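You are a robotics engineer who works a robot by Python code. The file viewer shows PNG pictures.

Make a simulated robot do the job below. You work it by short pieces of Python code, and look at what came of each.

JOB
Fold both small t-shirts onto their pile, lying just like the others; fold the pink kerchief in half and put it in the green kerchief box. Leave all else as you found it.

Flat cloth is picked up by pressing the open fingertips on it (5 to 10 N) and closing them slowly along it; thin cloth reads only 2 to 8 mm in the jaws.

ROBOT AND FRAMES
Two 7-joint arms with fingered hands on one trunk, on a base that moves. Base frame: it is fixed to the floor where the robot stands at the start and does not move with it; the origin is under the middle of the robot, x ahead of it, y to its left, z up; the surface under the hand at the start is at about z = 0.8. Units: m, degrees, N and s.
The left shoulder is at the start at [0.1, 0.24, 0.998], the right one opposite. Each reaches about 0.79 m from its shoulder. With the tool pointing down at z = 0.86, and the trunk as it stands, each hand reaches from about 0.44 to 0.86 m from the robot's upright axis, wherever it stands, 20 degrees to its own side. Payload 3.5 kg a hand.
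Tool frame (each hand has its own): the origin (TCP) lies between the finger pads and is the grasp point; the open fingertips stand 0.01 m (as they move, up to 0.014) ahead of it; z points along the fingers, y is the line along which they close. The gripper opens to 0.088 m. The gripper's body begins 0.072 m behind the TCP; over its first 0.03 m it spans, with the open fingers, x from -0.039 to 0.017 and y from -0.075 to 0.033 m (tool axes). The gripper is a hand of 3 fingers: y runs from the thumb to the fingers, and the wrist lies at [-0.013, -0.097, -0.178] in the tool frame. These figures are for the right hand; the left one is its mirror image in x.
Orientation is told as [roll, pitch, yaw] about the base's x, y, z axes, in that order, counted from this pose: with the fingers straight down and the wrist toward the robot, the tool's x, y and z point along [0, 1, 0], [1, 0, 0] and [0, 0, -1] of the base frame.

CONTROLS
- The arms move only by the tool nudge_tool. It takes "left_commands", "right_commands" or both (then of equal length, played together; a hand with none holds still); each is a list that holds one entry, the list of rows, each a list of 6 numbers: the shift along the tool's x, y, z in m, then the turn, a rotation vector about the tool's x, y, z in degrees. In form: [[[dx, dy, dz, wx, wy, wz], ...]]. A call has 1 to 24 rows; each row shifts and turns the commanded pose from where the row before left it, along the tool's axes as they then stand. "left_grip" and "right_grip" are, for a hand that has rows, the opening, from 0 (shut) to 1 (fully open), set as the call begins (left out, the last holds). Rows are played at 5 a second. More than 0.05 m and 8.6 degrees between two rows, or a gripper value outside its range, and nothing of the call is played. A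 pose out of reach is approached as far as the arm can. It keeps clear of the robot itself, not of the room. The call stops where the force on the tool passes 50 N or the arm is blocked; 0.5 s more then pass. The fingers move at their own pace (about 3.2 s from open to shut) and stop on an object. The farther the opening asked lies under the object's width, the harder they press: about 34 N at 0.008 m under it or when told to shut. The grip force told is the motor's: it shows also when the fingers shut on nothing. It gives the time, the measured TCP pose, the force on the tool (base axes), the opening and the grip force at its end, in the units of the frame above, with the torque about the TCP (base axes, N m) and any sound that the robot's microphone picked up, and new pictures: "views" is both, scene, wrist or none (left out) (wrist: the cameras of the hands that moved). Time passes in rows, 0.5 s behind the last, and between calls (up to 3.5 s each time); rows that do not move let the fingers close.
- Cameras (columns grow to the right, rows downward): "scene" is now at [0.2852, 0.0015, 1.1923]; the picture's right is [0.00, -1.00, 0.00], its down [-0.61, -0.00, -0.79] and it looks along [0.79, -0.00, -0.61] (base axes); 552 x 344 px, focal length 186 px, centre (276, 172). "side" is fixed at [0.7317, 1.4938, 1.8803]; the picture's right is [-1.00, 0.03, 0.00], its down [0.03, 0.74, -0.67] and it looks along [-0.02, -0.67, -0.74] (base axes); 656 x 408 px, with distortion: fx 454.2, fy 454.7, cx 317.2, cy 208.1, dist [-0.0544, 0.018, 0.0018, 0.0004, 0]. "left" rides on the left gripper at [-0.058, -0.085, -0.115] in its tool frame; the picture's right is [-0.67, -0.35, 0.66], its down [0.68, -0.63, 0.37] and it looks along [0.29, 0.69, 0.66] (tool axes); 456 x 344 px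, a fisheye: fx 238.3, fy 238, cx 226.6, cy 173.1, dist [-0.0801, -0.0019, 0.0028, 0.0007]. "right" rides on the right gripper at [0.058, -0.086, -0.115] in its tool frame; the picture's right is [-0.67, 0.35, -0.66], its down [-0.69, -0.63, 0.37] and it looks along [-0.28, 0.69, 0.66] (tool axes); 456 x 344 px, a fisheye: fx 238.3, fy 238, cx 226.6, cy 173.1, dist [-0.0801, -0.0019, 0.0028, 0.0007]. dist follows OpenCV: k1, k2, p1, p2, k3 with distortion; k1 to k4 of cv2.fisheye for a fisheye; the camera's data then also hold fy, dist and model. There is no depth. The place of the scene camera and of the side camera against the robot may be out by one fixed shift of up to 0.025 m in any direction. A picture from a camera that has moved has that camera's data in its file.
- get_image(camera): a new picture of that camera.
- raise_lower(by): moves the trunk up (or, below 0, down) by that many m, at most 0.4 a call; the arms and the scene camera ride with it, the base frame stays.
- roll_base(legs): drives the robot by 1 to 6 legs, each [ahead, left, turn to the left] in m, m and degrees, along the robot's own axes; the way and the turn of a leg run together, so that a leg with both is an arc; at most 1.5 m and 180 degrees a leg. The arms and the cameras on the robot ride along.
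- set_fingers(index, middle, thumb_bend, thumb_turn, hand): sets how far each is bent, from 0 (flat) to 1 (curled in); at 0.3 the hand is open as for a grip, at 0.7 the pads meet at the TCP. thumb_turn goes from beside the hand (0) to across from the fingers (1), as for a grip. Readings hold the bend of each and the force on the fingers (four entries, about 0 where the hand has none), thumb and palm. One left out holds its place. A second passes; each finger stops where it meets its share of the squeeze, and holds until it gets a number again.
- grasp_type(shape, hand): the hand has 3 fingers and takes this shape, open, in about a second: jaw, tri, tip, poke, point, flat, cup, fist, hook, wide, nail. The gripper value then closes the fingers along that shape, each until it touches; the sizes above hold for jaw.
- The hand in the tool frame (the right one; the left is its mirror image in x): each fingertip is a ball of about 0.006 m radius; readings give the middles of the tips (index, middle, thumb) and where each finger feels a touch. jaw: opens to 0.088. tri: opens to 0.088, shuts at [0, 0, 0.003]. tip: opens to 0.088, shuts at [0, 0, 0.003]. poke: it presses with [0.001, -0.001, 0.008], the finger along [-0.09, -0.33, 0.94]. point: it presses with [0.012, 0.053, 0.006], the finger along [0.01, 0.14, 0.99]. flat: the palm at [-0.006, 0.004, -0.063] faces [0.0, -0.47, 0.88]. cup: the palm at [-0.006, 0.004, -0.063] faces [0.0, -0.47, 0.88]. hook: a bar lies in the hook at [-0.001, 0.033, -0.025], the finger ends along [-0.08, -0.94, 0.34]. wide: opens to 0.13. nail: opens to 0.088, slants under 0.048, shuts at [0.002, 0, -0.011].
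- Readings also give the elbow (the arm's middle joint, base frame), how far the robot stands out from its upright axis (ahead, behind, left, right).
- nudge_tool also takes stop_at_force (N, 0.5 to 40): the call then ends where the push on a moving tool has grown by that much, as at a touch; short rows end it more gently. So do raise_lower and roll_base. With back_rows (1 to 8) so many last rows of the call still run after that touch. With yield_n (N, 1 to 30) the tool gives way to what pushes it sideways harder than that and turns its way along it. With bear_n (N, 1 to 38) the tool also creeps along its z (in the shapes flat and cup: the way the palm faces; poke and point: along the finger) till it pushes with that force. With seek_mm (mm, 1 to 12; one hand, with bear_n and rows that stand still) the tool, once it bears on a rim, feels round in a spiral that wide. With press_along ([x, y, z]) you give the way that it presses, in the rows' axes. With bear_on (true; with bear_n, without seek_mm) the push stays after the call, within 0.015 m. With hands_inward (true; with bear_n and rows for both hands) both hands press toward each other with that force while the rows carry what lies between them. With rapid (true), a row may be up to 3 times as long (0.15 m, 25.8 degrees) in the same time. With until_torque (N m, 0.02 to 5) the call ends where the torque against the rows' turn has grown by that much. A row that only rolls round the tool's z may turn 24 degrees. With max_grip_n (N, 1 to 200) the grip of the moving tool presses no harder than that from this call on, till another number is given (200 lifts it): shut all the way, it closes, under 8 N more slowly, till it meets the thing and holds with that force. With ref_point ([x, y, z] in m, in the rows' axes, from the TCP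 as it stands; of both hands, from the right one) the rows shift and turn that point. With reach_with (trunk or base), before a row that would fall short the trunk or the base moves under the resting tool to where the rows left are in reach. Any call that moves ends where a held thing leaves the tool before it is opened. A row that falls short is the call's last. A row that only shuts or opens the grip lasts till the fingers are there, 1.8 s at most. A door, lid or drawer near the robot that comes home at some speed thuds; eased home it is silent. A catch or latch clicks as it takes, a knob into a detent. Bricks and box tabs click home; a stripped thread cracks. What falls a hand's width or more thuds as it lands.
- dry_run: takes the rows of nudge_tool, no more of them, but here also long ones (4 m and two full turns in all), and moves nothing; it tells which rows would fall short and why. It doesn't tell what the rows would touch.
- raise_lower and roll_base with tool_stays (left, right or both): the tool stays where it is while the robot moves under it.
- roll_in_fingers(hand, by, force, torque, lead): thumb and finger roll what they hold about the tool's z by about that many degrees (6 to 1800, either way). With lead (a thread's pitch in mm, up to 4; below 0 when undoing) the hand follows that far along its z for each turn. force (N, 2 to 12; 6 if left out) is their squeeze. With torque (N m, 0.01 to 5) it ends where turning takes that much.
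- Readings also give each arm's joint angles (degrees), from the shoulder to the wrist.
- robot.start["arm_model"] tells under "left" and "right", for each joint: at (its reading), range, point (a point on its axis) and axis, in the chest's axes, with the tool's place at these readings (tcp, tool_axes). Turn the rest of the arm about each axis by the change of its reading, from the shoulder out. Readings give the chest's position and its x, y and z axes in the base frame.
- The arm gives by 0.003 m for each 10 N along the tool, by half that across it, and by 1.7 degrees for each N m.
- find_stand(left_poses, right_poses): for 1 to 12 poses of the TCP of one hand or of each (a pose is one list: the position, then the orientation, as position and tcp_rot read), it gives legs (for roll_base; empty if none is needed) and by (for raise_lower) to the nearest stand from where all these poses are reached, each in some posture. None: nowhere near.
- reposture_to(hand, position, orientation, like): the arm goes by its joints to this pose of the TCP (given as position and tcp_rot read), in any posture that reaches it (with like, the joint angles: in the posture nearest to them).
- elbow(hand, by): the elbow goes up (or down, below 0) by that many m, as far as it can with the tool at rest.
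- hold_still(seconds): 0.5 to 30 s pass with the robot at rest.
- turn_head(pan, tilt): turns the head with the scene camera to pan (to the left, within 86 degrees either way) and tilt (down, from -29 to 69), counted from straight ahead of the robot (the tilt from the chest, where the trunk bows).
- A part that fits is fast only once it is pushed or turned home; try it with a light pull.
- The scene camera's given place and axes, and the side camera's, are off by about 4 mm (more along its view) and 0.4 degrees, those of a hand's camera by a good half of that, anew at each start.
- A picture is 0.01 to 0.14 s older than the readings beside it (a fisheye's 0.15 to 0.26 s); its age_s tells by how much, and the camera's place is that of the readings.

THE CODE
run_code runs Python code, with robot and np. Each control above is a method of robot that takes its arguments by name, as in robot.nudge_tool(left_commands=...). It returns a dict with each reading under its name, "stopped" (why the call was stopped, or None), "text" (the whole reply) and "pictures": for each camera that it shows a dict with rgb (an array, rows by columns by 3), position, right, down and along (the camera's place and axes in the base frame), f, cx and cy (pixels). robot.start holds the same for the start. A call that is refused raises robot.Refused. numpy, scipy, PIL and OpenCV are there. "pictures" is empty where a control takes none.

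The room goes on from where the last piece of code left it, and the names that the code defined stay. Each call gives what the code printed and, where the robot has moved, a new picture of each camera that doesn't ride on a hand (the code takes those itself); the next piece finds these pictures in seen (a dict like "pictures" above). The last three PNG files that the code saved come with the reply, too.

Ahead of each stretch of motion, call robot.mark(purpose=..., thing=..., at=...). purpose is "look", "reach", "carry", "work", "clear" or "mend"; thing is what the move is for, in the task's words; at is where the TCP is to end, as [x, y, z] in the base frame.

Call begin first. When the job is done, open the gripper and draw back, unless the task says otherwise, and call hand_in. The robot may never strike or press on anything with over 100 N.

Request:
begin()

```text
The code runs in /workdir/runs/start0.
time_s: 0.0
left_position: [0.3885, 0.4043, 0.9297]
left_tcp_rot: [-0.3, 0.4, 0.1]
left_force: [0.0, 0.0, 0.0]
left_wrist_torque: [0.0, 0.0, 0.0]
left_width: 0.0877
left_gripper_force: 0.0
left_shape: jaw
left_bend: [0.3, 0.3, 0.3, 0.97]
left_finger forces: [0.0, 0.0, 0.0, 0.0, 0.0, 0.0]
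left_fingertips: [[-0.005, 0.0494, 0.0018], [0.0089, 0.0503, 0.0031], [0.001, -0.0501, 0.001]]
left_joint angles: [-26.1, 80.4, 71.8, 134.1, 117.7, -96.4, 61.0]
left_elbow: [0.056, 0.539, 0.996]
right_position: [0.4029, -0.0409, 1.0247]
right_tcp_rot: [-0.1, 0.1, 0.0]
right_force: [0.0, 0.0, 0.0]
right_wrist_torque: [0.0, 0.0, 0.0]
right_width: 0.0876
right_gripper_force: 0.0
right_shape: jaw
right_bend: [0.3, 0.3, 0.3, 0.97]
right_finger forces: [0.0, 0.0, 0.0, 0.0, 0.0, 0.1]
right_fingertips: [[0.0055, 0.0494, 0.0019], [-0.0085, 0.0502, 0.0029], [0.0, -0.0493, 0.0012]]
right_joint angles: [143.0, 58.2, -72.5, 128.7, -121.5, 115.4, -115.9]
right_elbow: [0.343, -0.339, 1.206]
trunk travel left (down, up): [-0.097, 0.358]
robot x, y, heading: [0.0011, 0.0005, 0.1]
stands out: [0.47, 0.24, 0.61, 0.4]
chest position: [0.0728, 0.0013, 1.0051]
chest axes: [[0.9432, -0.0004, -0.3323], [0.0, 1.0, -0.0013], [0.3323, 0.0012, 0.9432]]
head pan, tilt: [0.0, 18.4]
at 0 s; pictures: scene, side
```

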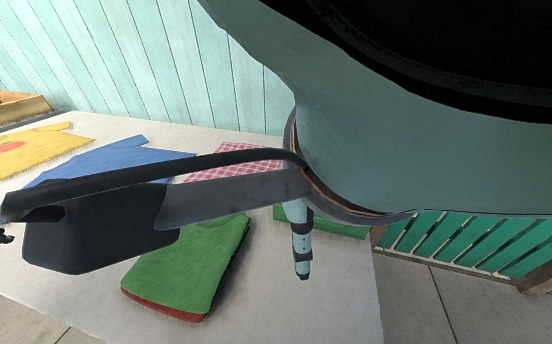

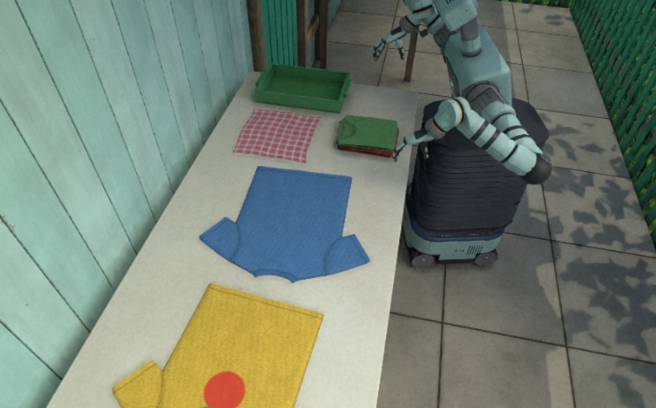

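```python
import numpy as np, cv2
from PIL import Image
print(robot.start.keys())
for k,v in robot.start['pictures'].items():
    print(k,{a:(b if a!='rgb' else b.shape) for a,b in v.items()})
def save(img,name,s=2):
    Image.fromarray(img).resize((int(img.shape[1]*s),int(img.shape[0]*s)),Image.LANCZOS).save(name)
P=robot.start['pictures']
save(P['side']['rgb'],'side.png',2.5)
save(P['side']['rgb'][50:190,210:430],'side_c.png',6)
save(P['scene']['rgb'],'scene.png',2.5)
print(robot.start['arm_model'])
```

```text
dict_keys(['stopped', 'text', 'time_s', 'left_position', 'left_tcp_rot', 'left_force', 'left_wrist_torque', 'left_width', 'left_gripper_force', 'left_shape', 'left_bend', 'left_finger forces', 'left_fingertips', 'left_joint angles', 'left_elbow', 'right_position', 'right_tcp_rot', 'right_force', 'right_wrist_torque', 'right_width', 'right_gripper_force', 'right_shape', 'right_bend', 'right_finger forces', 'right_fingertips', 'right_joint angles', 'right_elbow', 'trunk travel left (down, up)', 'robot x, y, heading', 'stands out', 'chest position', 'chest axes', 'head pan, tilt', 'pictures', 'arm_model'])
scene {'position': array([0.2852, 0.0015, 1.1923]), 'right': array([ 0.    , -1.    ,  0.0013]), 'down': array([-0.6135, -0.001 , -0.7897]), 'along': array([ 0.7897, -0.0008, -0.6135]), 'f': 186.1, 'cx': 276.0, 'cy': 172.0, 'age_s': 0.044, 'rgb': (344, 552, 3)}
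right {'position': array([0.3178, 0.0175, 1.1393]), 'right': array([ 0.3496, -0.6682,  0.6568]), 'down': array([-0.6301, -0.6865, -0.3629]), 'along': array([ 0.6933, -0.287 , -0.6611]), 'f': 238.3, 'cx': 226.6, 'cy': 173.1, 'fy': 238.0, 'dist': array([-0.0801, -0.0019,  0.0028,  0.0007]), 'model': 'fisheye', 'age_s': 0.202, 'rgb': (344, 456, 3)}
left {'position': array([0.3046, 0.347 , 1.0453]), 'right': array([-0.3519, -0.6753, -0.6482]), 'down': array([-0.6338,  0.6815, -0.3658]), 'along': array([ 0.6888,  0.2821, -0.6679]), 'f': 238.3, 'cx': 226.6, 'cy': 173.1, 'fy': 238.0, 'dist': array([-0.0801, -0.0019,  0.0028,  0.0007]), 'model': 'fisheye', 'age_s': 0.156, 'rgb': (344, 456, 3)}
side {'position': array([0.7317, 1.4938, 1.8803]), 'right': array([-0.9994,  0.0341,  0.    ]), 'down': array([ 0.0252,  0.7404, -0.6717]), 'along': array([-0.0229, -0.6713, -0.7408]), 'f': 454.2, 'cx': 317.2, 'cy': 208.1, 'fy': 454.7, 'dist': array([-0.0544,  0.018 ,  0.0018,  0.0004,  0.    ]), 'model': 'radial', 'age_s': 0.095, 'rgb': (408, 656, 3)}
{'left': {'at': [-26.1, 80.45, 71.8, 134.07, 117.73, -96.36, 60.99], 'range': [[-66.0, 170.0], [-23.0, 147.0], [-147.0, 147.0], [2.0, 144.0], [-164.0, 164.0], [-164.0, 164.0], [-172.0, 172.0]], 'point': [[0.0363, 0.1718, 0.0006], [0.0275, 0.2385, 0.0026], [0.0096, 0.3264, -0.0084], [-0.0133, 0.5379, -0.0131], [0.0511, 0.5153, 0.0543], [0.1688, 0.415, 0.1721], [0.2145, 0.415, 0.1415]], 'axis': [[0.0014, -0.955, -0.2966], [0.8993, 0.1309, -0.4172], [0.198, -0.9726, 0.1216], [0.7325, 0.0644, -0.6777], [-0.6057, 0.516, -0.6057], [-0.8363, -0.4225, -0.3495], [-0.8311, 0.0011, 0.5562]], 'slides': [False, False, False, False, False, False, False], 'tcp': [0.3188, 0.402, 0.0361], 'tool_axes': [[-0.0013, 1.0, -0.0039], [0.9443, 0.0026, 0.329], [0.329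, -0.0033, -0.9443]]}, 'right': {'at': [142.98, 58.17, -72.46, 128.71, -121.5, 115.36, -115.89], 'range': [[-66.0, 170.0], [-23.0, 147.0], [-147.0, 147.0], [2.0, 144.0], [-164.0, 164.0], [-164.0, 164.0], [-172.0, 172.0]], 'point': [[0.0364, -0.1743, 0.0002], [0.0484, -0.2311, 0.0343], [0.0892, -0.2717, 0.104], [0.1884, -0.3407, 0.2791], [0.1847, -0.2457, 0.2916], [0.15, -0.0563, 0.2646], [0.1959, -0.0563, 0.2342]], 'axis': [[-0.0006, -0.9557, 0.2944], [0.8004, -0.1769, -0.5728], [0.4522, -0.4492, 0.7706], [-0.8818, -0.0953, 0.4619], [-0.1782, 0.9741, -0.1393], [-0.0126, 0.3789, -0.9254], [0.8342, 0.0009, -0.5514]], 'slides': [False, False, False, False, False, False, False], 'tcp': [0.3008, -0.0434, 0.1294], 'tool_axes': [[-0.0006, 1.0, 0.0008], [0.9424, 0.0003, 0.3344], [0.3344, 0.001, -0.9425]]}}
at 0 s; pictures: side.png, side_c.png, scene.png
```

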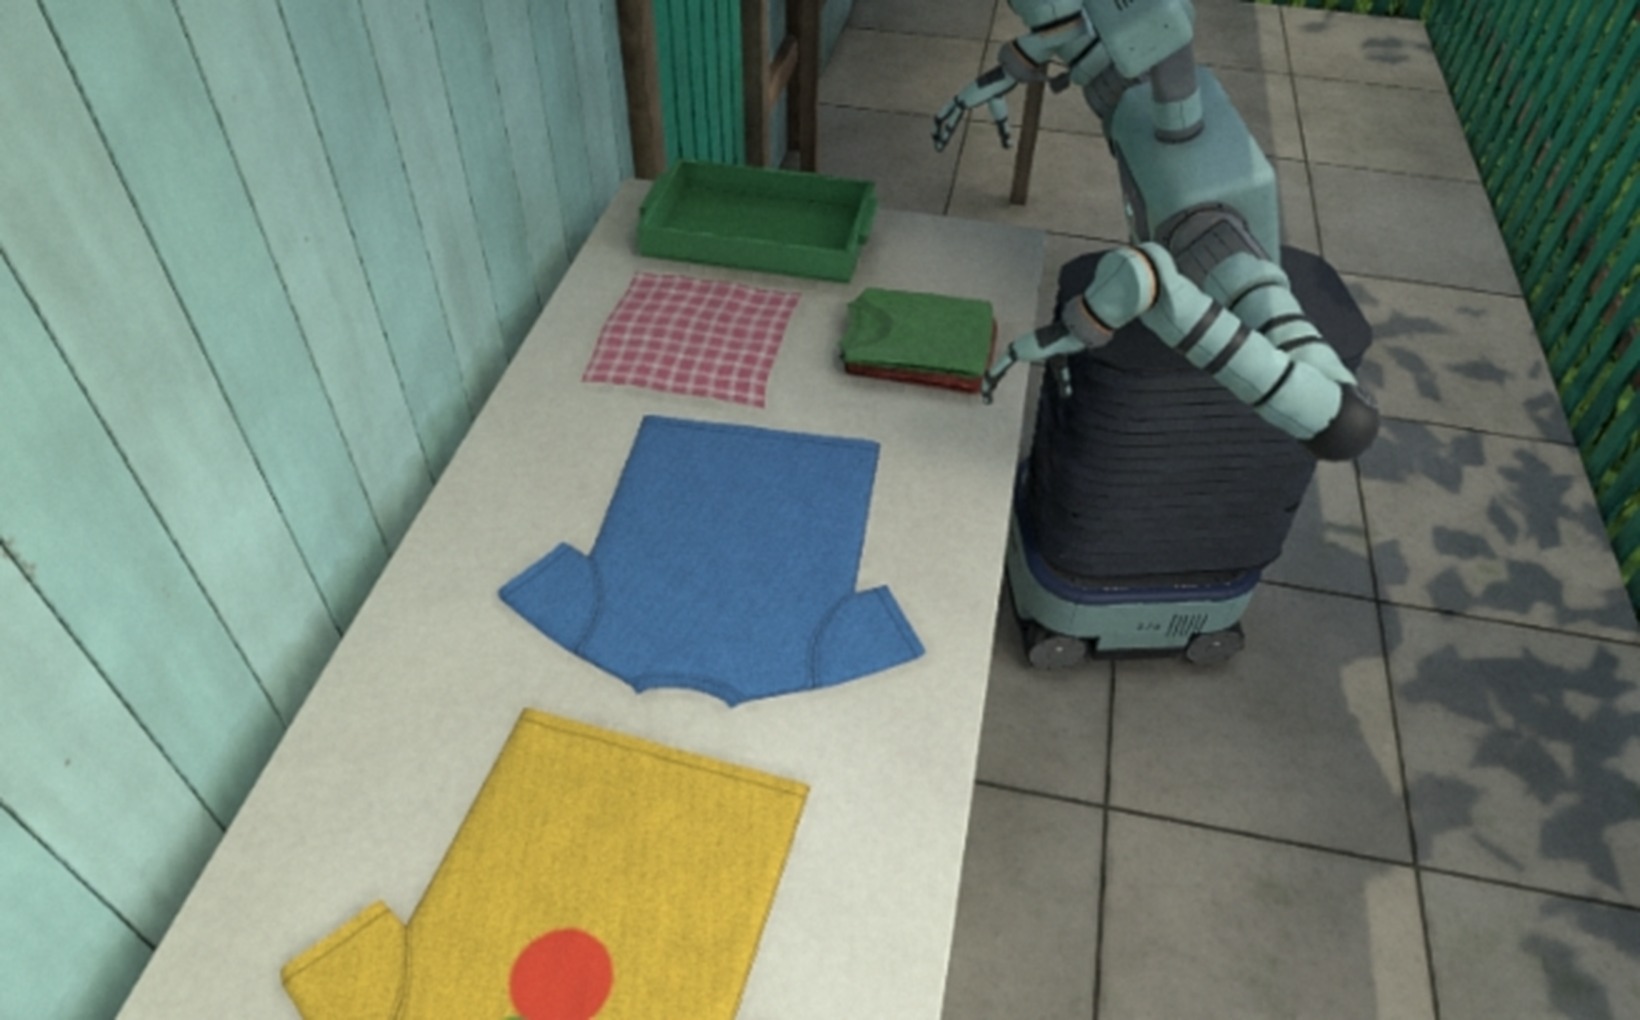

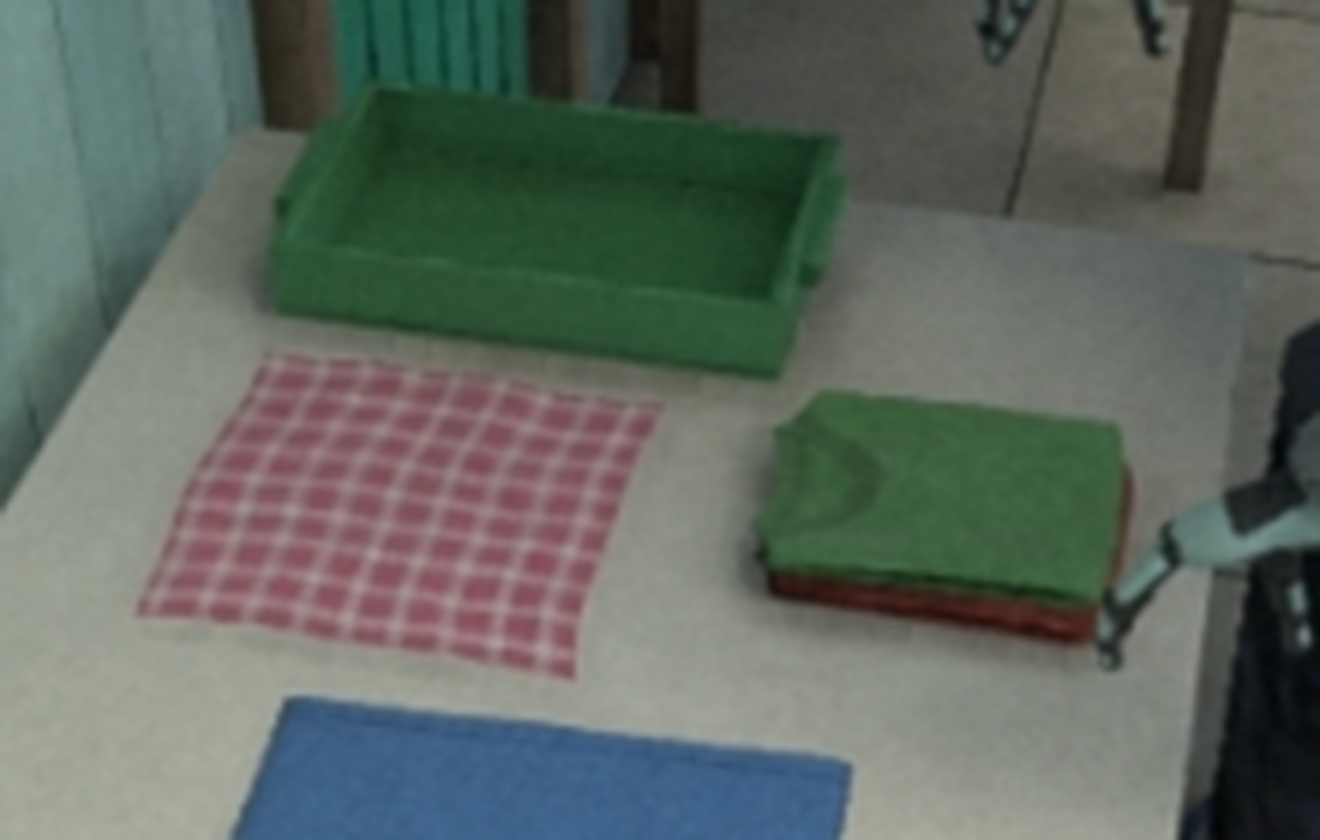

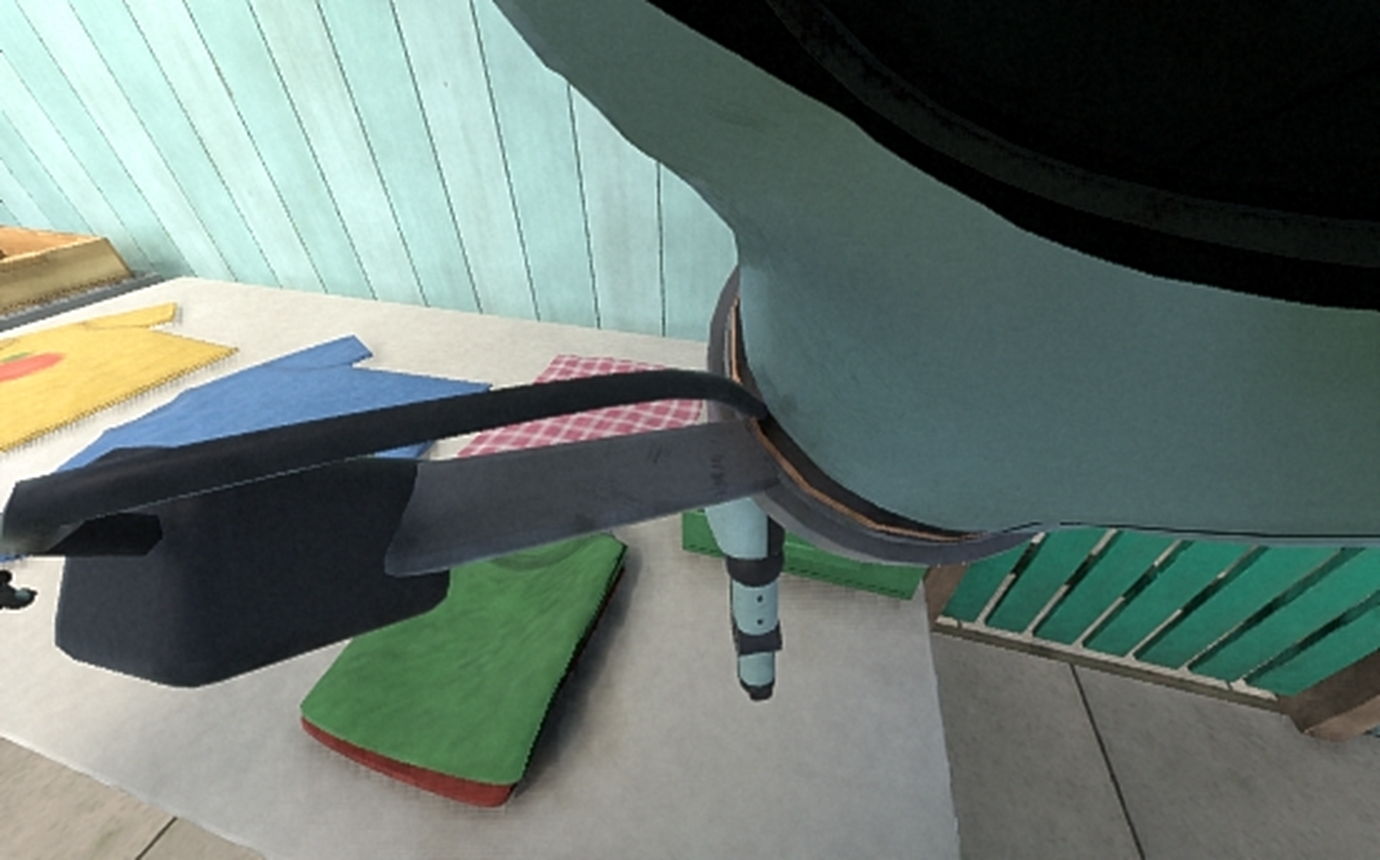

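```python
save(P['left']['rgb'],'l.png',2.5)
save(P['right']['rgb'],'r.png',2.5)
def proj(c,X):
    X=np.asarray(X,float); sh=X.shape[:-1]; X=X.reshape(-1,3)
    d=X-c['position']; x=d@c['right']; y=d@c['down']; z=d@c['along']
    fy=c.get('fy',c['f']); m=c.get('model')
    if m=='fisheye':
        r=np.hypot(x,y)+1e-12; th=np.arctan2(r,z); k=c['dist']
        td=th*(1+k[0]*th**2+k[1]*th**4+k[2]*th**6+k[3]*th**8)
        u=td*x/r; v=td*y/r; bad=th>1.5
    else:
        bad=z<0.01; z=np.where(bad,1,z)
        u=x/z; v=y/z
        if 'dist' in c and c['dist'] is not None:
            k1,k2,p1,p2,k3=c['dist']; r2=u*u+v*v
            bad=bad|(r2>2)
            f=1+k1*r2+k2*r2**2+k3*r2**3
            u,v=u*f+2*p1*u*v+p2*(r2+2*u*u), v*f+p1*(r2+2*v*v)+2*p2*u*v
    o=np.stack([u*c['f']+c['cx'],v*fy+c['cy']],-1); o[bad]=-1e4
    return o.reshape(sh+(2,))
def ray(c,u,v):
    K=np.array([[c['f'],0,c['cx']],[0,c.get('fy',c['f']),c['cy']],[0,0,1.]])
    p=np.array([[[u,v]]],float)
    if c.get('model')=='fisheye':
        a=(u-c['cx'])/c['f']; b=(v-c['cy'])/c['fy']; td=np.hypot(a,b)+1e-12; th=td; k=c['dist']
        for _ in range(30): th=td/(1+k[0]*th**2+k[1]*th**4+k[2]*th**6+k[3]*th**8)
        d=np.sin(th)*(a/td*c['right']+b/td*c['down'])+np.cos(th)*c['along']; return d
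    elif 'dist' in c: x,y=cv2.undistortPoints(p,K,np.array(c['dist']))[0,0]
    else: x,y=(u-c['cx'])/c['f'],(v-c['cy'])/c['f']
    d=x*c['right']+y*c['down']+c['along']; return d/np.linalg.norm(d)
def hit(c,u,v,z):
    d=ray(c,u,v); return c['position']+d*(z-c['position'][2])/d[2]
def ortho(c,x0,x1,y0,y1,z,res=0.001,grid=0.05,name=None,pts=None):
    # up = +x, left = +y
    xs=np.arange(x1,x0,-res); ys=np.arange(y1,y0,-res)
    Y,X=np.meshgrid(ys,xs); uv=proj(c,np.stack([X,Y,np.full_like(X,z)],-1)).astype(np.float32)
    im=cv2.remap(c['rgb'],uv[...,0],uv[...,1],cv2.INTER_CUBIC)
    im=np.ascontiguousarray(im)
    if grid:
        ov=im.copy()
        for gx in np.arange(np.ceil(x0/grid)*grid,x1,grid):
            r=int(round((x1-gx)/res)); cv2.line(ov,(0,r),(im.shape[1],r),(255,255,255),1)
        for gy in np.arange(np.ceil(y0/grid)*grid,y1,grid):
            r=int(round((y1-gy)/res)); cv2.line(ov,(r,0),(r,im.shape[0]),(255,255,255),1)
        im=cv2.addWeighted(ov,0.3,im,0.7,0)
        for gx in np.arange(np.ceil(x0/grid)*grid,x1,grid):
            r=int(round((x1-gx)/res)); cv2.putText(im,'%.2f'%gx,(0,r),0,0.4,(255,0,0),1)
        for gy in np.arange(np.ceil(y0/grid)*grid,y1,grid):
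            r=int(round((y1-gy)/res)); cv2.putText(im,'%.2f'%gy,(r-15,12),0,0.4,(255,0,0),1)
    if pts is not None:
        for p in pts: cv2.circle(im,(int(round((y1-p[1])/res)),int(round((x1-p[0])/res))),4,(255,0,255),1)
    if name: Image.fromarray(im).save(name)
    return im
ortho(P['side'],0.15,1.25,-0.4,1.5,0.8,res=0.00125,grid=0.1,name='o.png');
```

```text
at 0 s; pictures: l.png, r.png, o.png
```

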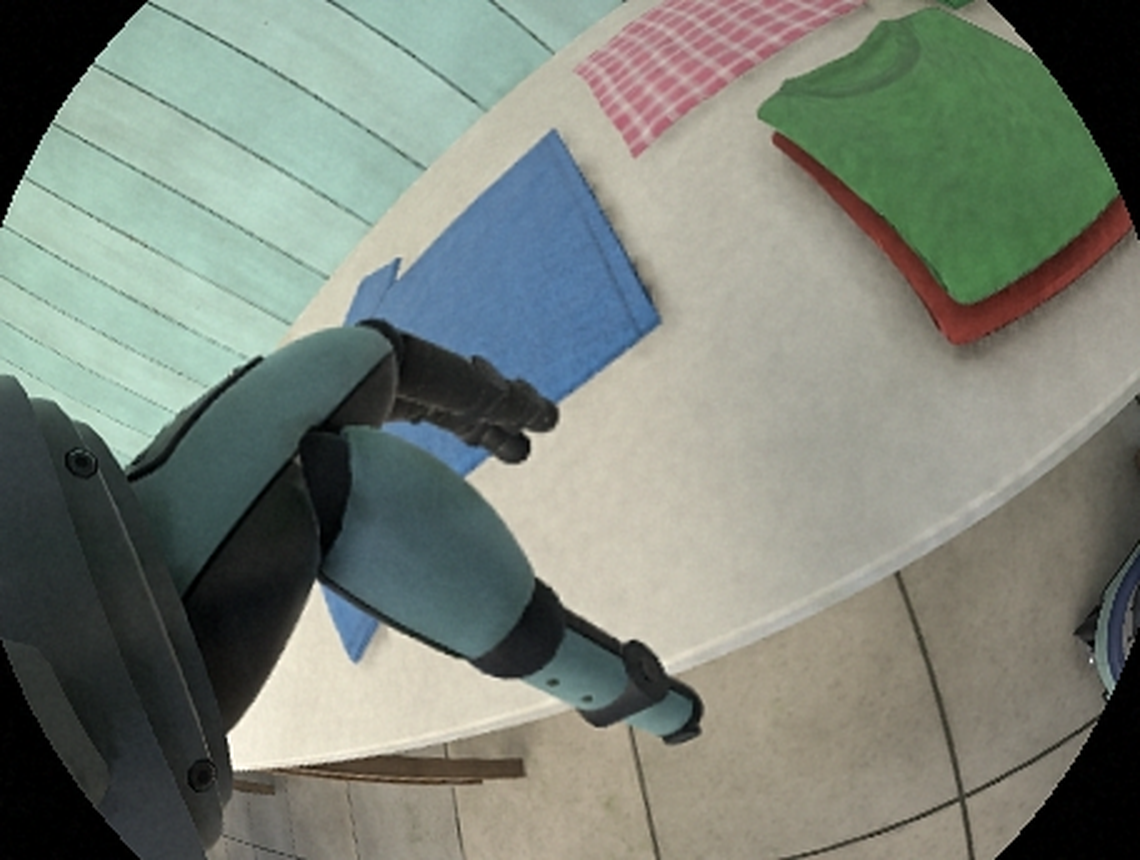

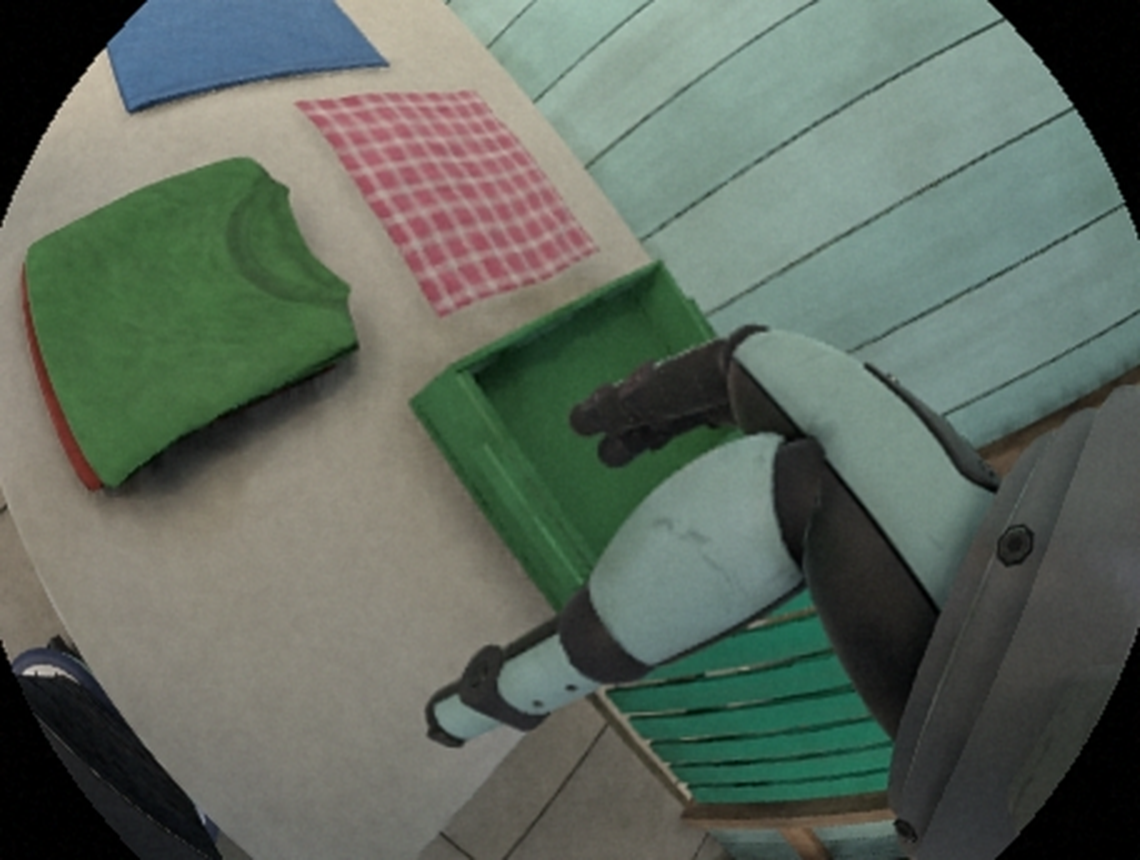

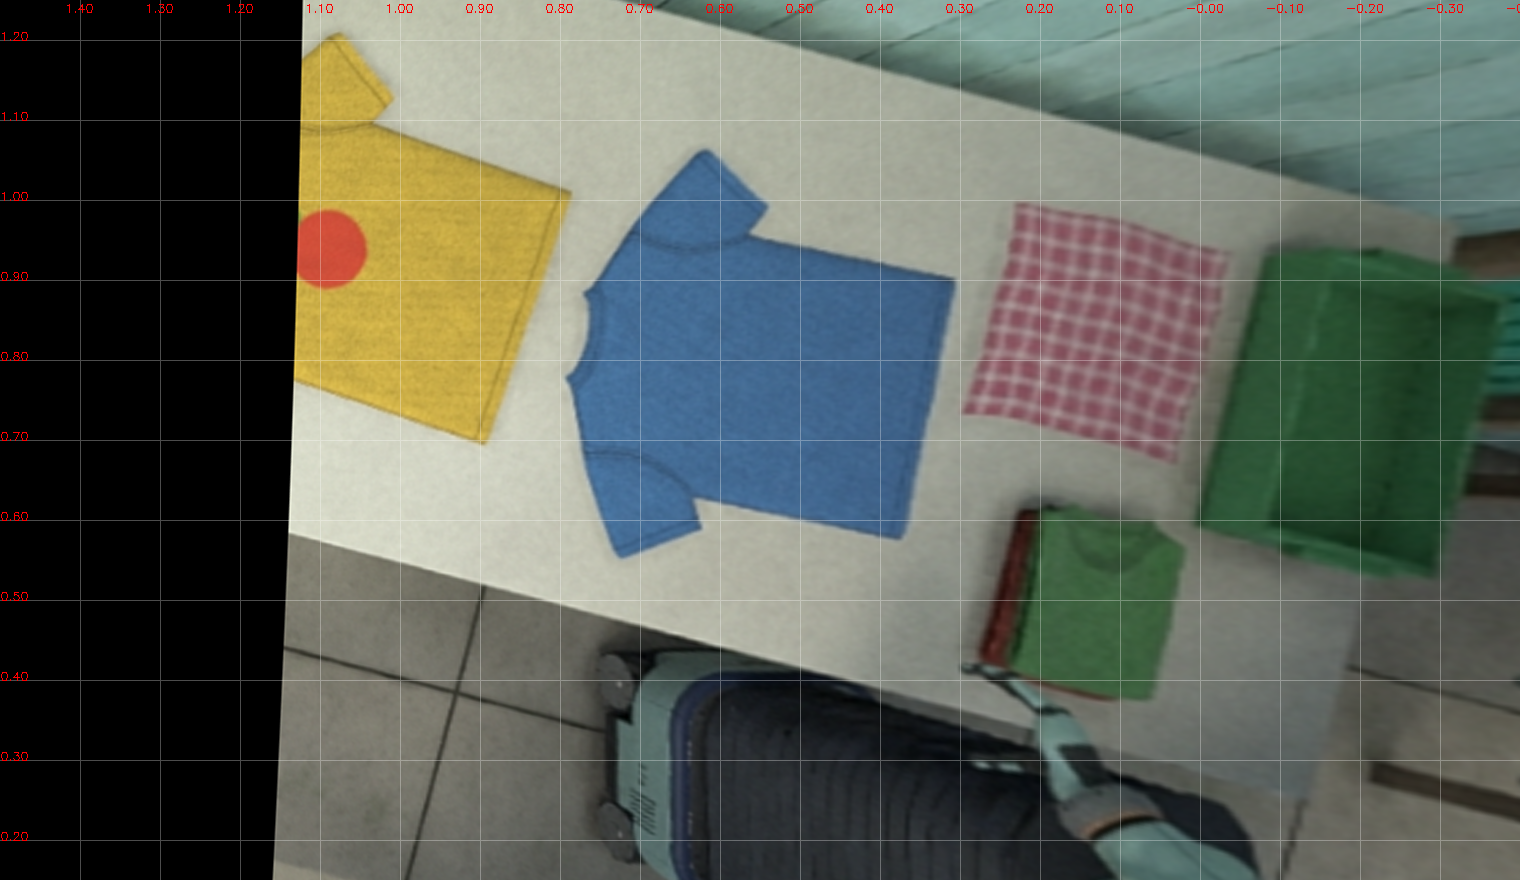

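```python
def tri(obs):
    A=np.zeros((3,3)); b=np.zeros(3)
    for c,u,v in obs:
        d=ray(c,u,v); M=np.eye(3)-np.outer(d,d); A+=M; b+=M@c['position']
    X=np.linalg.solve(A,b)
    return X,[np.round(proj(c,X)-[u,v],1) for c,u,v in obs]
def px(u,v,s=2.5): return ((u+.5)/s-.5,(v+.5)/s-.5)
L,R,S,C=P['left'],P['right'],P['side'],P['scene']
pts={'blue hem near':[(L,661,322),(R,129,113),(S,879,443)],
'blue hem far':[(L,555,128),(R,389,66),(S,645,416),(C,492,384)],
'ker near left':[(L,635,158),(R,295,103),(S,764,407)],
'ker far left':[(L,574,69),(R,474,91),(S,583,381),(C,555,355)],
'ker near right':[(R,441,316),(S,801,294),(L,868,4)],
'ker far right':[(R,600,249),(S,636,273)],
'green near left':[(L,962,303),(R,27,250),(S,983,372),(C,301,712)],
'green near right':[(R,110,486),(S,992,301),(C,518,783)],
'green far left':[(L,757,114),(R,247,157),(S,843,360)],
'green far right':[(R,358,346),(S,868,289),(C,627,546),(L,935,8)],
'collar l':[(L,786,80),(R,289,187)],'collar r':[(L,888,20),(R,350,289),(C,611,534)],
'box near left bottom':[(R,411,402),(S,850,281),(C,683,549)],
'box far left top':[(R,660,260),(S,641,226)],
'box near left top':[(R,455,366),(S,848,251)],
}
for k,o in pts.items():
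    X,e=tri([(c,)+px(u,v) for c,u,v in o]); print(k,X.round(4),e)
    h=[(c,)+px(u,v) for c,u,v in o if c is L or c is R]
    if len(h)==2: print('    hands only',tri(h)[0].round(4))
```

```text
blue hem near [0.5738 0.3648 0.792 ] [array([-0.3,  2. ]), array([ 1.3, -0.1]), array([ 0.4, -0.4])]
    hands only [0.5682 0.3616 0.7979]
blue hem far [0.9002 0.3003 0.7983] [array([-1.9,  2. ]), array([-0.1, -2. ]), array([ 0.2, -1.3]), array([2.9, 1.7])]
    hands only [0.8939 0.2928 0.7992]
ker near left [0.7328 0.2833 0.7931] [array([-0. ,  2.4]), array([0.8, 0. ]), array([ 0., -1.])]
    hands only [0.7248 0.2804 0.7999]
ker far left [0.9944 0.2204 0.7995] [array([-2. ,  2.2]), array([-1.1, -2. ]), array([ 0.3, -1.7]), array([3.3, 1.2])]
    hands only [0.9896 0.2113 0.8007]
ker near right [0.6696 0.0171 0.794 ] [array([0.1, 0.3]), array([ 0.1, -1.3]), array([-0.2,  1.9])]
    hands only [0.6641 0.0176 0.8005]
ker far right [ 0.9377 -0.0501  0.7927] [array([-1.6,  0.3]), array([-0.5, -1.1])]
green near left [0.4164 0.2623 0.8334] [array([-6. ,  2.3]), array([ 0.6, -4.3]), array([ 1.2, -1.4]), array([5.6, 4.1])]
    hands only [0.4123 0.2553 0.833 ]
green near right [0.3789 0.1013 0.8303] [array([-1.4, -8.5]), array([0.9, 0. ]), array([6.1, 2.6])]
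green far left [0.6127 0.22   0.8243] [array([-1.6,  4. ]), array([2.8, 0.4]), array([ 1.2, -1.1])]
    hands only [0.5997 0.218  0.8355]
green far right [0.5639 0.0512 0.8297] [array([-1.4, -5. ]), array([ 0.9, -2.1]), array([4.4, 2.4]), array([-2.4,  3.1])]
    hands only [0.5585 0.0434 0.8332]
collar l [0.6146 0.1758 0.8299] [array([0.5, 0.4]), array([ 0.3, -0.4])]
    hands only [0.6146 0.1758 0.8299]
collar r [0.5845 0.0781 0.8331] [array([0.5, 0.3]), array([-0.7, -0.3]), array([ 0.5, -0.6])]
    hands only [0.5863 0.077  0.8325]
box near left bottom [ 0.5889 -0.0015  0.7968] [array([-2. , -5.8]), array([0.5, 0.1]), array([4.1, 1.3])]
box far left top [ 0.9268 -0.1007  0.8487] [array([-1.7,  0.3]), array([-0.4, -1.2])]
box near left top [ 0.5944 -0.0141  0.8452] [array([ 0.4, -0.1]), array([0.1, 0.1])]
at 0 s; pictures: none, as the robot has not moved
```

```python
from scipy.spatial.transform import Rotation as Rot
from scipy.optimize import least_squares
def adj(c,p):
    c=dict(c); Rm=Rot.from_rotvec(p[3:6]).as_matrix()
    c['position']=c['position']+p[:3]
    for k in('right','down','along'): c[k]=Rm@c[k]
    return c
cams={'L':L,'R':R,'S':S,'C':C}
nm=lambda c:[k for k,v in cams.items() if v is c][0]
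keys=[k for k in pts if k not in('green near left','green near right','green far left')]
flat=[k for k in keys if k.startswith('blue') or k.startswith('ker')]
X0=np.array([tri([(c,)+px(u,v) for c,u,v in pts[k]])[0] for k in keys])
def res(p):
    cp={k:adj(cams[k],p[6*i:6*i+6]) for i,k in enumerate('LRSC')}
    X=p[25:].reshape(-1,3); r=[]
    for k,x in zip(keys,X):
        for c,u,v in pts[k]: r+=list((proj(cp[nm(c)],x)-px(u,v))/0.7)
        if k in flat: r.append((x[2]-p[24])/0.001)
    for i,k in enumerate('LRSC'):
        sp,sr=(0.0025,0.25) if k in'LR' else (0.013,0.4)
        r+=list(p[6*i:6*i+3]/sp)+list(np.degrees(p[6*i+3:6*i+6])/sr)
    return np.array(r)
sol=least_squares(res,np.r_[np.zeros(24),0.8,X0.ravel()])
p=sol.x
for i,k in enumerate('LRSC'): print(k,p[6*i:6*i+3].round(4),np.degrees(p[6*i+3:6*i+6]).round(2))
print('z',p[24],'cost',sol.cost)
for k,x in zip(keys,p[25:].reshape(-1,3)): print(k,x.round(4))
pS=p[12:18].copy(); pC=p[18:24].copy()
S2=adj(S,pS)
# table edges
e=[hit(S2,*px(u,v),0.798) for u,v in[(1047,232),(1003,590),(942,1015),(627,180),(400,540),(118,1018)]]
print(np.round(e,4))
print(np.degrees(np.arctan2(*(e[2]-e[0])[:2])),np.degrees(np.arctan2(*(e[5]-e[3])[:2])))
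```

```text
L [-0.0007 -0.     -0.0007] [ 0.11 -0.03  0.02]
R [0.0011 0.0005 0.0002] [0.22 0.   0.1 ]
S [-0.0072 -0.0038  0.008 ] [-0.08 -0.01 -0.14]
C [-0.0053 -0.0085  0.0055] [-0.33  0.51 -0.41]
z 0.8021958891986009 cost 35.834994474591774
blue hem near [0.5652 0.3618 0.8018]
blue hem far [0.8915 0.2941 0.802 ]
ker near left [0.7227 0.2816 0.802 ]
ker far left [0.9864 0.2143 0.8023]
ker near right [0.6614 0.0201 0.8024]
ker far right [ 0.9259 -0.0482  0.8026]
green far right [0.5579 0.0465 0.8342]
collar l [0.6135 0.1771 0.8309]
collar r [0.587  0.0758 0.8299]
box near left bottom [ 0.5781 -0.007   0.8058]
box far left top [ 0.9136 -0.0972  0.8597]
box near left top [ 0.5827 -0.0105  0.8589]
[[ 0.2332 -0.1497  0.798 ]
 [ 0.4351  0.6233  0.798 ]
 [ 0.5727  1.1279  0.798 ]
 [ 0.9587 -0.3419  0.798 ]
 [ 1.1962  0.5132  0.798 ]
 [ 1.3505  1.1084  0.798 ]]
14.879919043182296 15.118131269349897
at 0 s; pictures: none, as the robot has not moved
```

```python
TA=np.radians(-15.0)
U=np.array([np.cos(TA),np.sin(TA),0]); V=np.array([-np.sin(TA),np.cos(TA),0]); Z=np.array([0,0,1.])
def W(u,v,z): return u*U+v*V+z*Z
def T(p): p=np.asarray(p); return np.stack([p@U,p@V,p@Z],-1)
ZT=0.799
def orthoT(c,u0,u1,v0,v1,z=0.802,res=0.001,grid=0.05,name=None,pts=None):
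    c2=dict(c)
    for k in('position','right','down','along'): c2[k]=T(c[k])
    return ortho(c2,u0,u1,v0,v1,z,res,grid,name,pts)
orthoT(S2,0.2,1.05,-0.15,1.45,res=0.001,name='o.png');
a=orthoT(adj(L,p[0:6]),0.25,0.7,0.05,0.5,z=0.833,res=0.0006)
b=orthoT(adj(R,p[6:12]),0.25,0.7,0.05,0.5,z=0.833,res=0.0006)
Image.fromarray(np.hstack([a,b])).save('o2.png')
save(S['rgb'][60:290,380:570],'base.png',4)
for u,v,z in[(1052,652,0.05),(1212,648,0.05),(1010,570,0.15),(1045,630,0.12),(1240,625,0.12)]: print(hit(S2,*px(u,v),z).round(3))
print(robot.find_stand(left_poses=[[0.85,0.3,0.81,0,0,0]]))
```

```text
[0.164 0.189 0.05 ]
[-0.159  0.192  0.05 ]
[0.241 0.058 0.15 ]
[0.189 0.186 0.12 ]
[-0.197  0.189  0.12 ]
{'stopped': None, 'text': 'legs: [[0.225, 0.225, 0.0]]\nby: 0.0', 'legs': [[0.225, 0.225, 0.0]], 'by': 0.0, 'pictures': {}}
at 0 s; pictures: scene, side, o.png, o2.png, base.png
```

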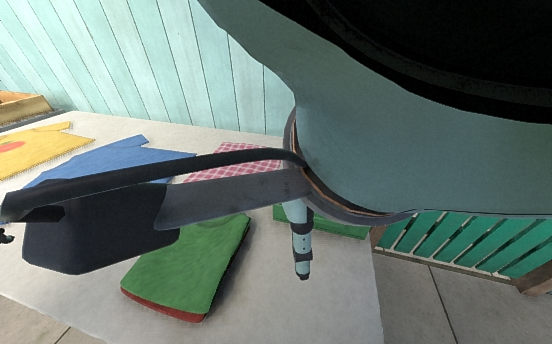

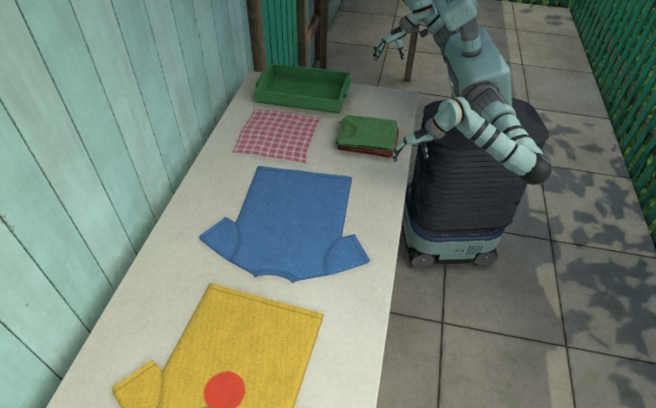

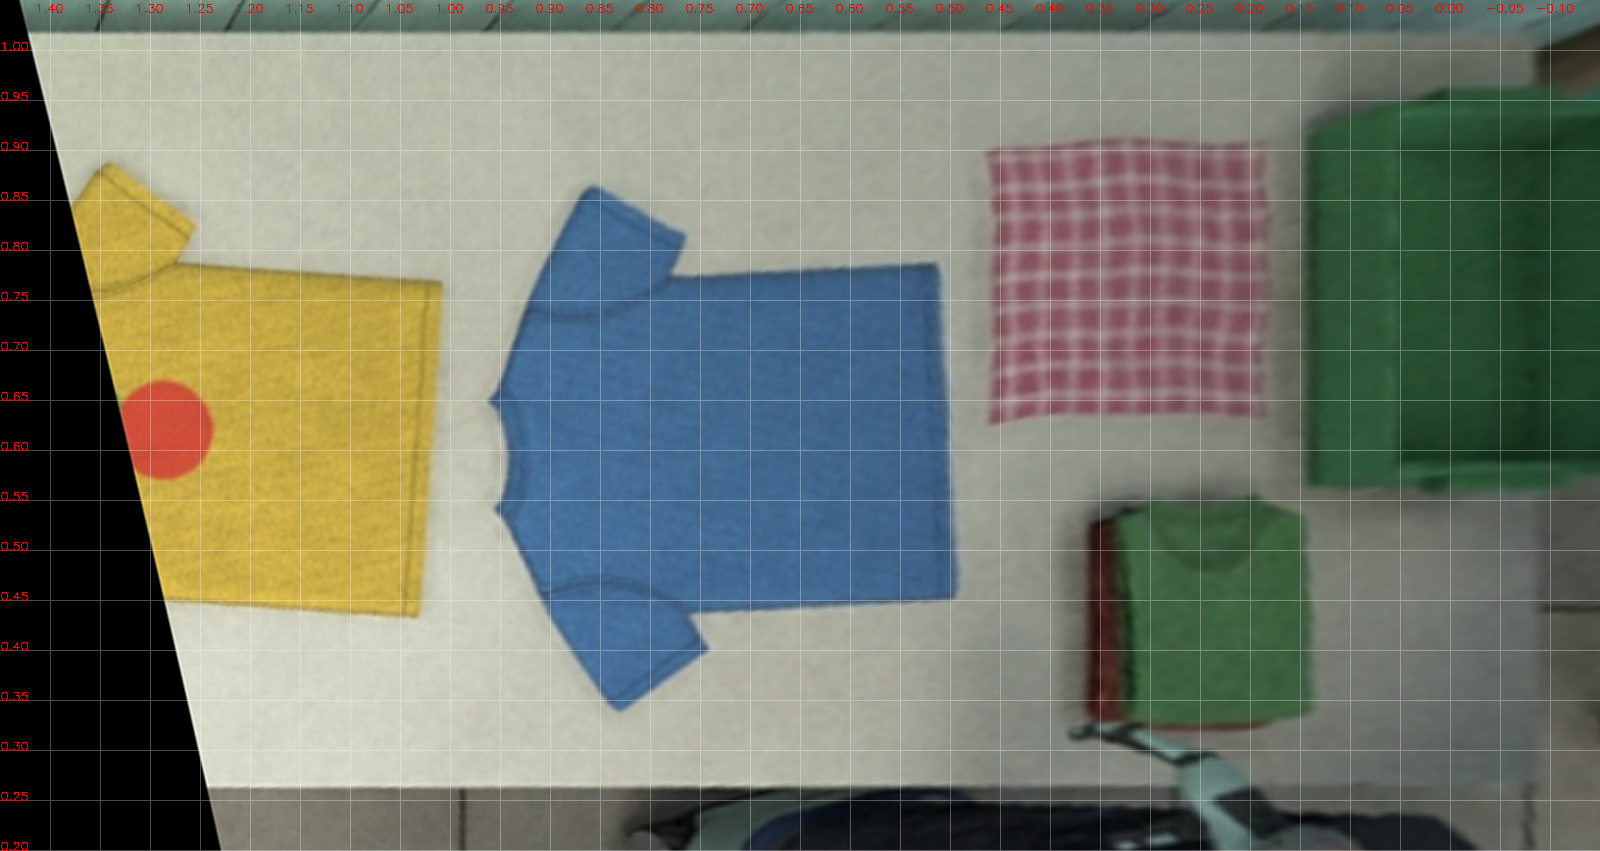

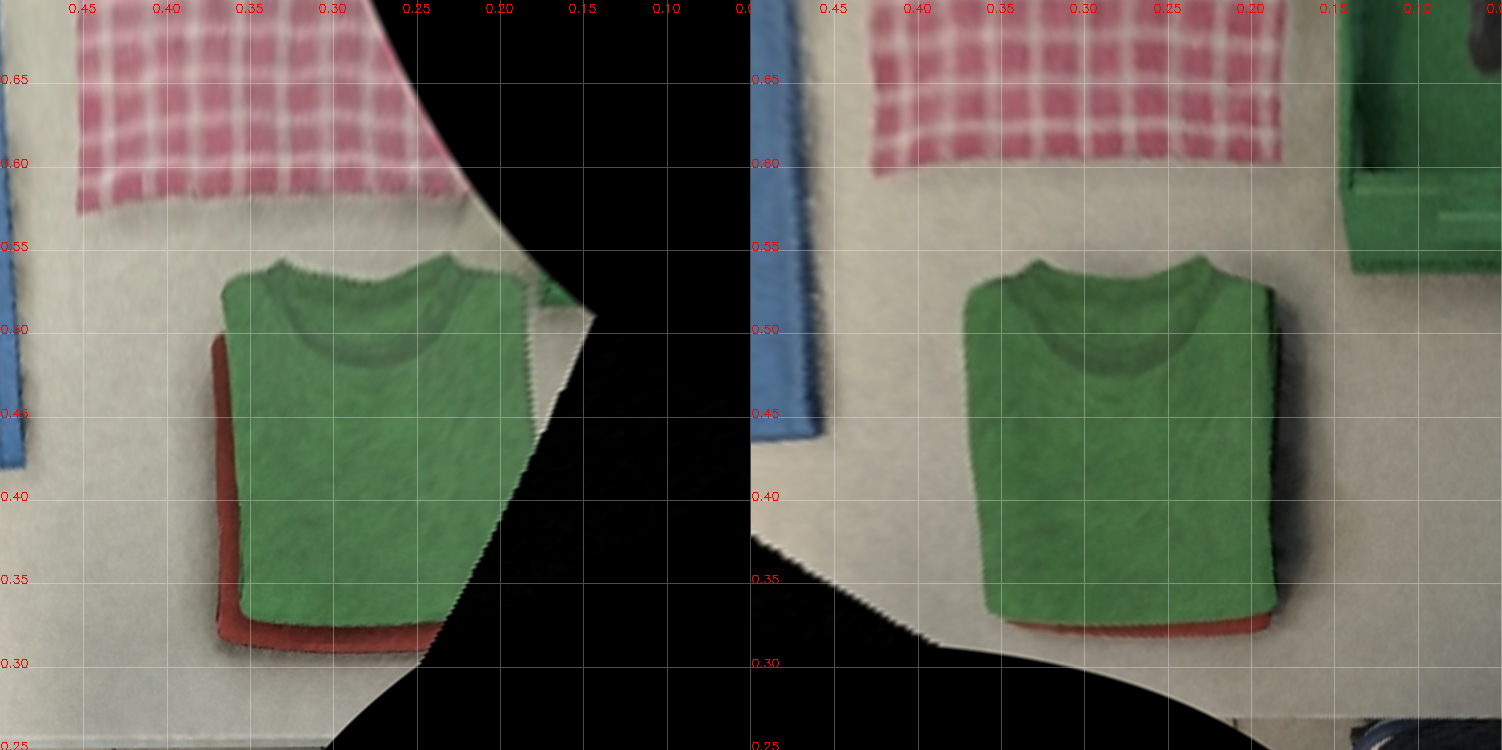

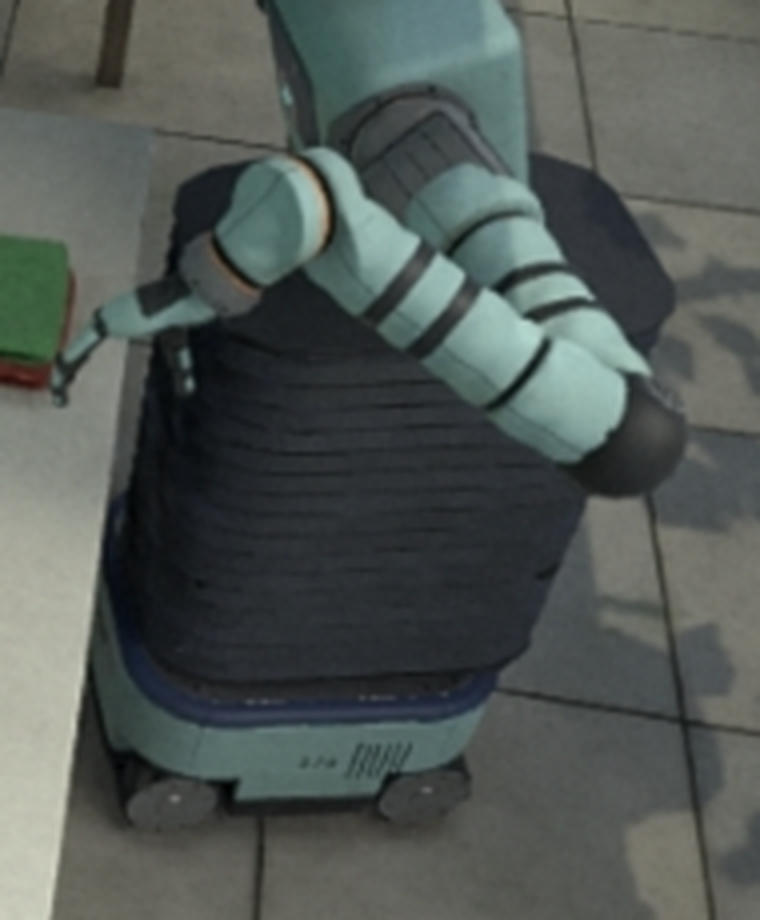

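```python
AM=robot.start['arm_model']
R0=np.array([[0,1,0],[1,0,0],[0,0,-1.]]).T
def rpy2R(r): return Rot.from_euler('xyz',r,degrees=True).as_matrix()@R0
def R2rpy(Rm): return Rot.from_matrix(Rm@R0.T).as_euler('xyz',degrees=True)
def fk(h,q,chest=None,full=False):
    m=AM[h]; Rm=np.eye(3); t=np.zeros(3); js=[]
    for i in range(7):
        a=np.array(m['axis'][i]); a=a/np.linalg.norm(a); pt=np.array(m['point'][i])
        js.append((Rm@pt+t,Rm@a))
        Ri=Rot.from_rotvec(a*np.radians(q[i]-m['at'][i])).as_matrix()
        t=Rm@(pt-Ri@pt)+t; Rm=Rm@Ri
    pos=Rm@np.array(m['tcp'])+t; Rt=Rm@np.array(m['tool_axes']).T
    if chest is not None:
        cp,cR=chest; pos=cp+cR@pos; Rt=cR@Rt; js=[(cp+cR@a,cR@b) for a,b in js]
    return (pos,Rt,js) if full else (pos,Rt)
def chest_of(r): return np.array(r['chest position']),np.array(r['chest axes']).T
st=robot.start; ch=chest_of(st)
for h in('left','right'):
    pos,Rt,js=fk(h,st[h+'_joint angles'],ch,True); print(pos.round(4),R2rpy(Rt).round(1)); print(np.round([j[0] for j in js],3))
def rows_between(p0,Ra,p1,Rb,n=1):
    out=[]; rv=Rot.from_matrix(Ra.T@Rb).as_rotvec(); pp,RR=p0,Ra
    for i in range(1,n+1):
        pn=p0+(p1-p0)*i/n; Rn=Ra@Rot.from_rotvec(rv*i/n).as_matrix()
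        out.append(list(RR.T@(pn-pp))+list(np.degrees(Rot.from_matrix(RR.T@Rn).as_rotvec()))); pp,RR=pn,Rn
    return out
pl=np.array(st['left_position']); Rl=rpy2R(st['left_tcp_rot'])
for tgt,rpy in[([0.78,0.24,0.81],[0,0,0]),([0.82,0.24,0.81],[0,0,0]),([0.86,0.24,0.81],[0,0,0]),([0.86,0.24,0.81],[0,-15,0]),([0.86,0.24,0.81],[0,-30,0]),([0.35,0.2,0.81],[0,0,0])]:
    r=robot.dry_run(left_commands=[rows_between(pl,Rl,np.array(tgt),rpy2R(rpy),6)]); print(tgt,rpy,r['text'])
for u,v in[(425,106),(547,132),(520,100),(425,140),(470,150)]:
    d=ray(S2,u,v); print((u,v),[ (S2['position']+d*(y-S2['position'][1])/d[1]).round(3) for y in(-0.18,-0.1,0.1,0.18)])
```

```text
[0.3853 0.4034 0.9326] [-0.2  0.2  0.2]
[[0.107 0.173 0.993]
 [0.1   0.24  0.998]
 [0.079 0.328 0.994]
 [0.056 0.539 0.996]
 [0.139 0.517 1.038]
 [0.289 0.416 1.111]
 [0.322 0.416 1.067]]
[ 0.3996 -0.0423  1.0273] [-0.  -0.1 -0.1]
[[ 0.107 -0.173  0.993]
 [ 0.13  -0.23   1.022]
 [ 0.191 -0.27   1.074]
 [ 0.343 -0.339  1.206]
 [ 0.344 -0.244  1.219]
 [ 0.302 -0.055  1.205]
 [ 0.336 -0.055  1.161]]
[0.78, 0.24, 0.81] [0, 0, 0] every row is in reach
left fingertips at the last pose, as now bent (base frame): [[0.828, 0.234, 0.81], [0.829, 0.248, 0.809], [0.729, 0.239, 0.811]]
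[0.82, 0.24, 0.81] [0, 0, 0] every row is in reach
left fingertips at the last pose, as now bent (base frame): [[0.868, 0.235, 0.81], [0.869, 0.249, 0.809], [0.769, 0.239, 0.811]]
[0.86, 0.24, 0.81] [0, 0, 0] left hand would fall short: row 6 (row 6: the arm is stretched; short by 0.044 m and 0.0 degrees; no clear posture reaches the last pose from here; it does with the base 0.1 m ahead and 0.0 to the left; with reach_with the robot looks for a place from which the rows are in reach)
left fingertips at the last pose, as now bent (base frame): [[0.908, 0.235, 0.811], [0.909, 0.249, 0.81], [0.809, 0.24, 0.811]]
[0.86, 0.24, 0.81] [0, -15, 0] every row is in reach
left fingertips at the last pose, as now bent (base frame): [[0.907, 0.235, 0.823], [0.908, 0.249, 0.823], [0.811, 0.24, 0.798]]
[0.86, 0.24, 0.81] [0, -30, 0] every row is in reach
left fingertips at the last pose, as now bent (base frame): [[0.903, 0.234, 0.835], [0.904, 0.248, 0.835], [0.816, 0.239, 0.787]]
[0.35, 0.2, 0.81] [0, 0, 0] left hand would fall short: row 2, 3, 4, 5, 6 (row 2: joint 4 at its end (1 is at the shoulder); short by 0.019 m and 0.0 degrees; the last pose is in reach with the trunk moved by 0.15 m; with reach_with the robot looks for a place from which the rows are in reach)
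left fingertips at the last pose, as now bent (base frame): [[0.398, 0.194, 0.81], [0.399, 0.208, 0.809], [0.299, 0.199, 0.811]]
(425, 106) [array([ 0.183, -0.18 ,  0.707]), array([ 0.209, -0.1  ,  0.763]), array([0.274, 0.1  , 0.905]), array([0.3  , 0.18 , 0.962])]
(547, 132) [array([-0.437, -0.18 ,  0.549]), array([-0.381, -0.1  ,  0.613]), array([-0.242,  0.1  ,  0.773]), array([-0.186,  0.18 ,  0.837])]
(520, 100) [array([-0.243, -0.18 ,  0.732]), array([-0.196, -0.1  ,  0.788]), array([-0.081,  0.1  ,  0.926]), array([-0.034,  0.18 ,  0.982])]
(425, 140) [array([ 0.15 , -0.18 ,  0.512]), array([ 0.177, -0.1  ,  0.578]), array([0.246, 0.1  , 0.743]), array([0.274, 0.18 , 0.809])]
(470, 150) [array([-0.086, -0.18 ,  0.444]), array([-0.047, -0.1  ,  0.513]), array([0.05 , 0.1  , 0.686]), array([0.089, 0.18 , 0.755])]
at 0 s; pictures: scene, side
```

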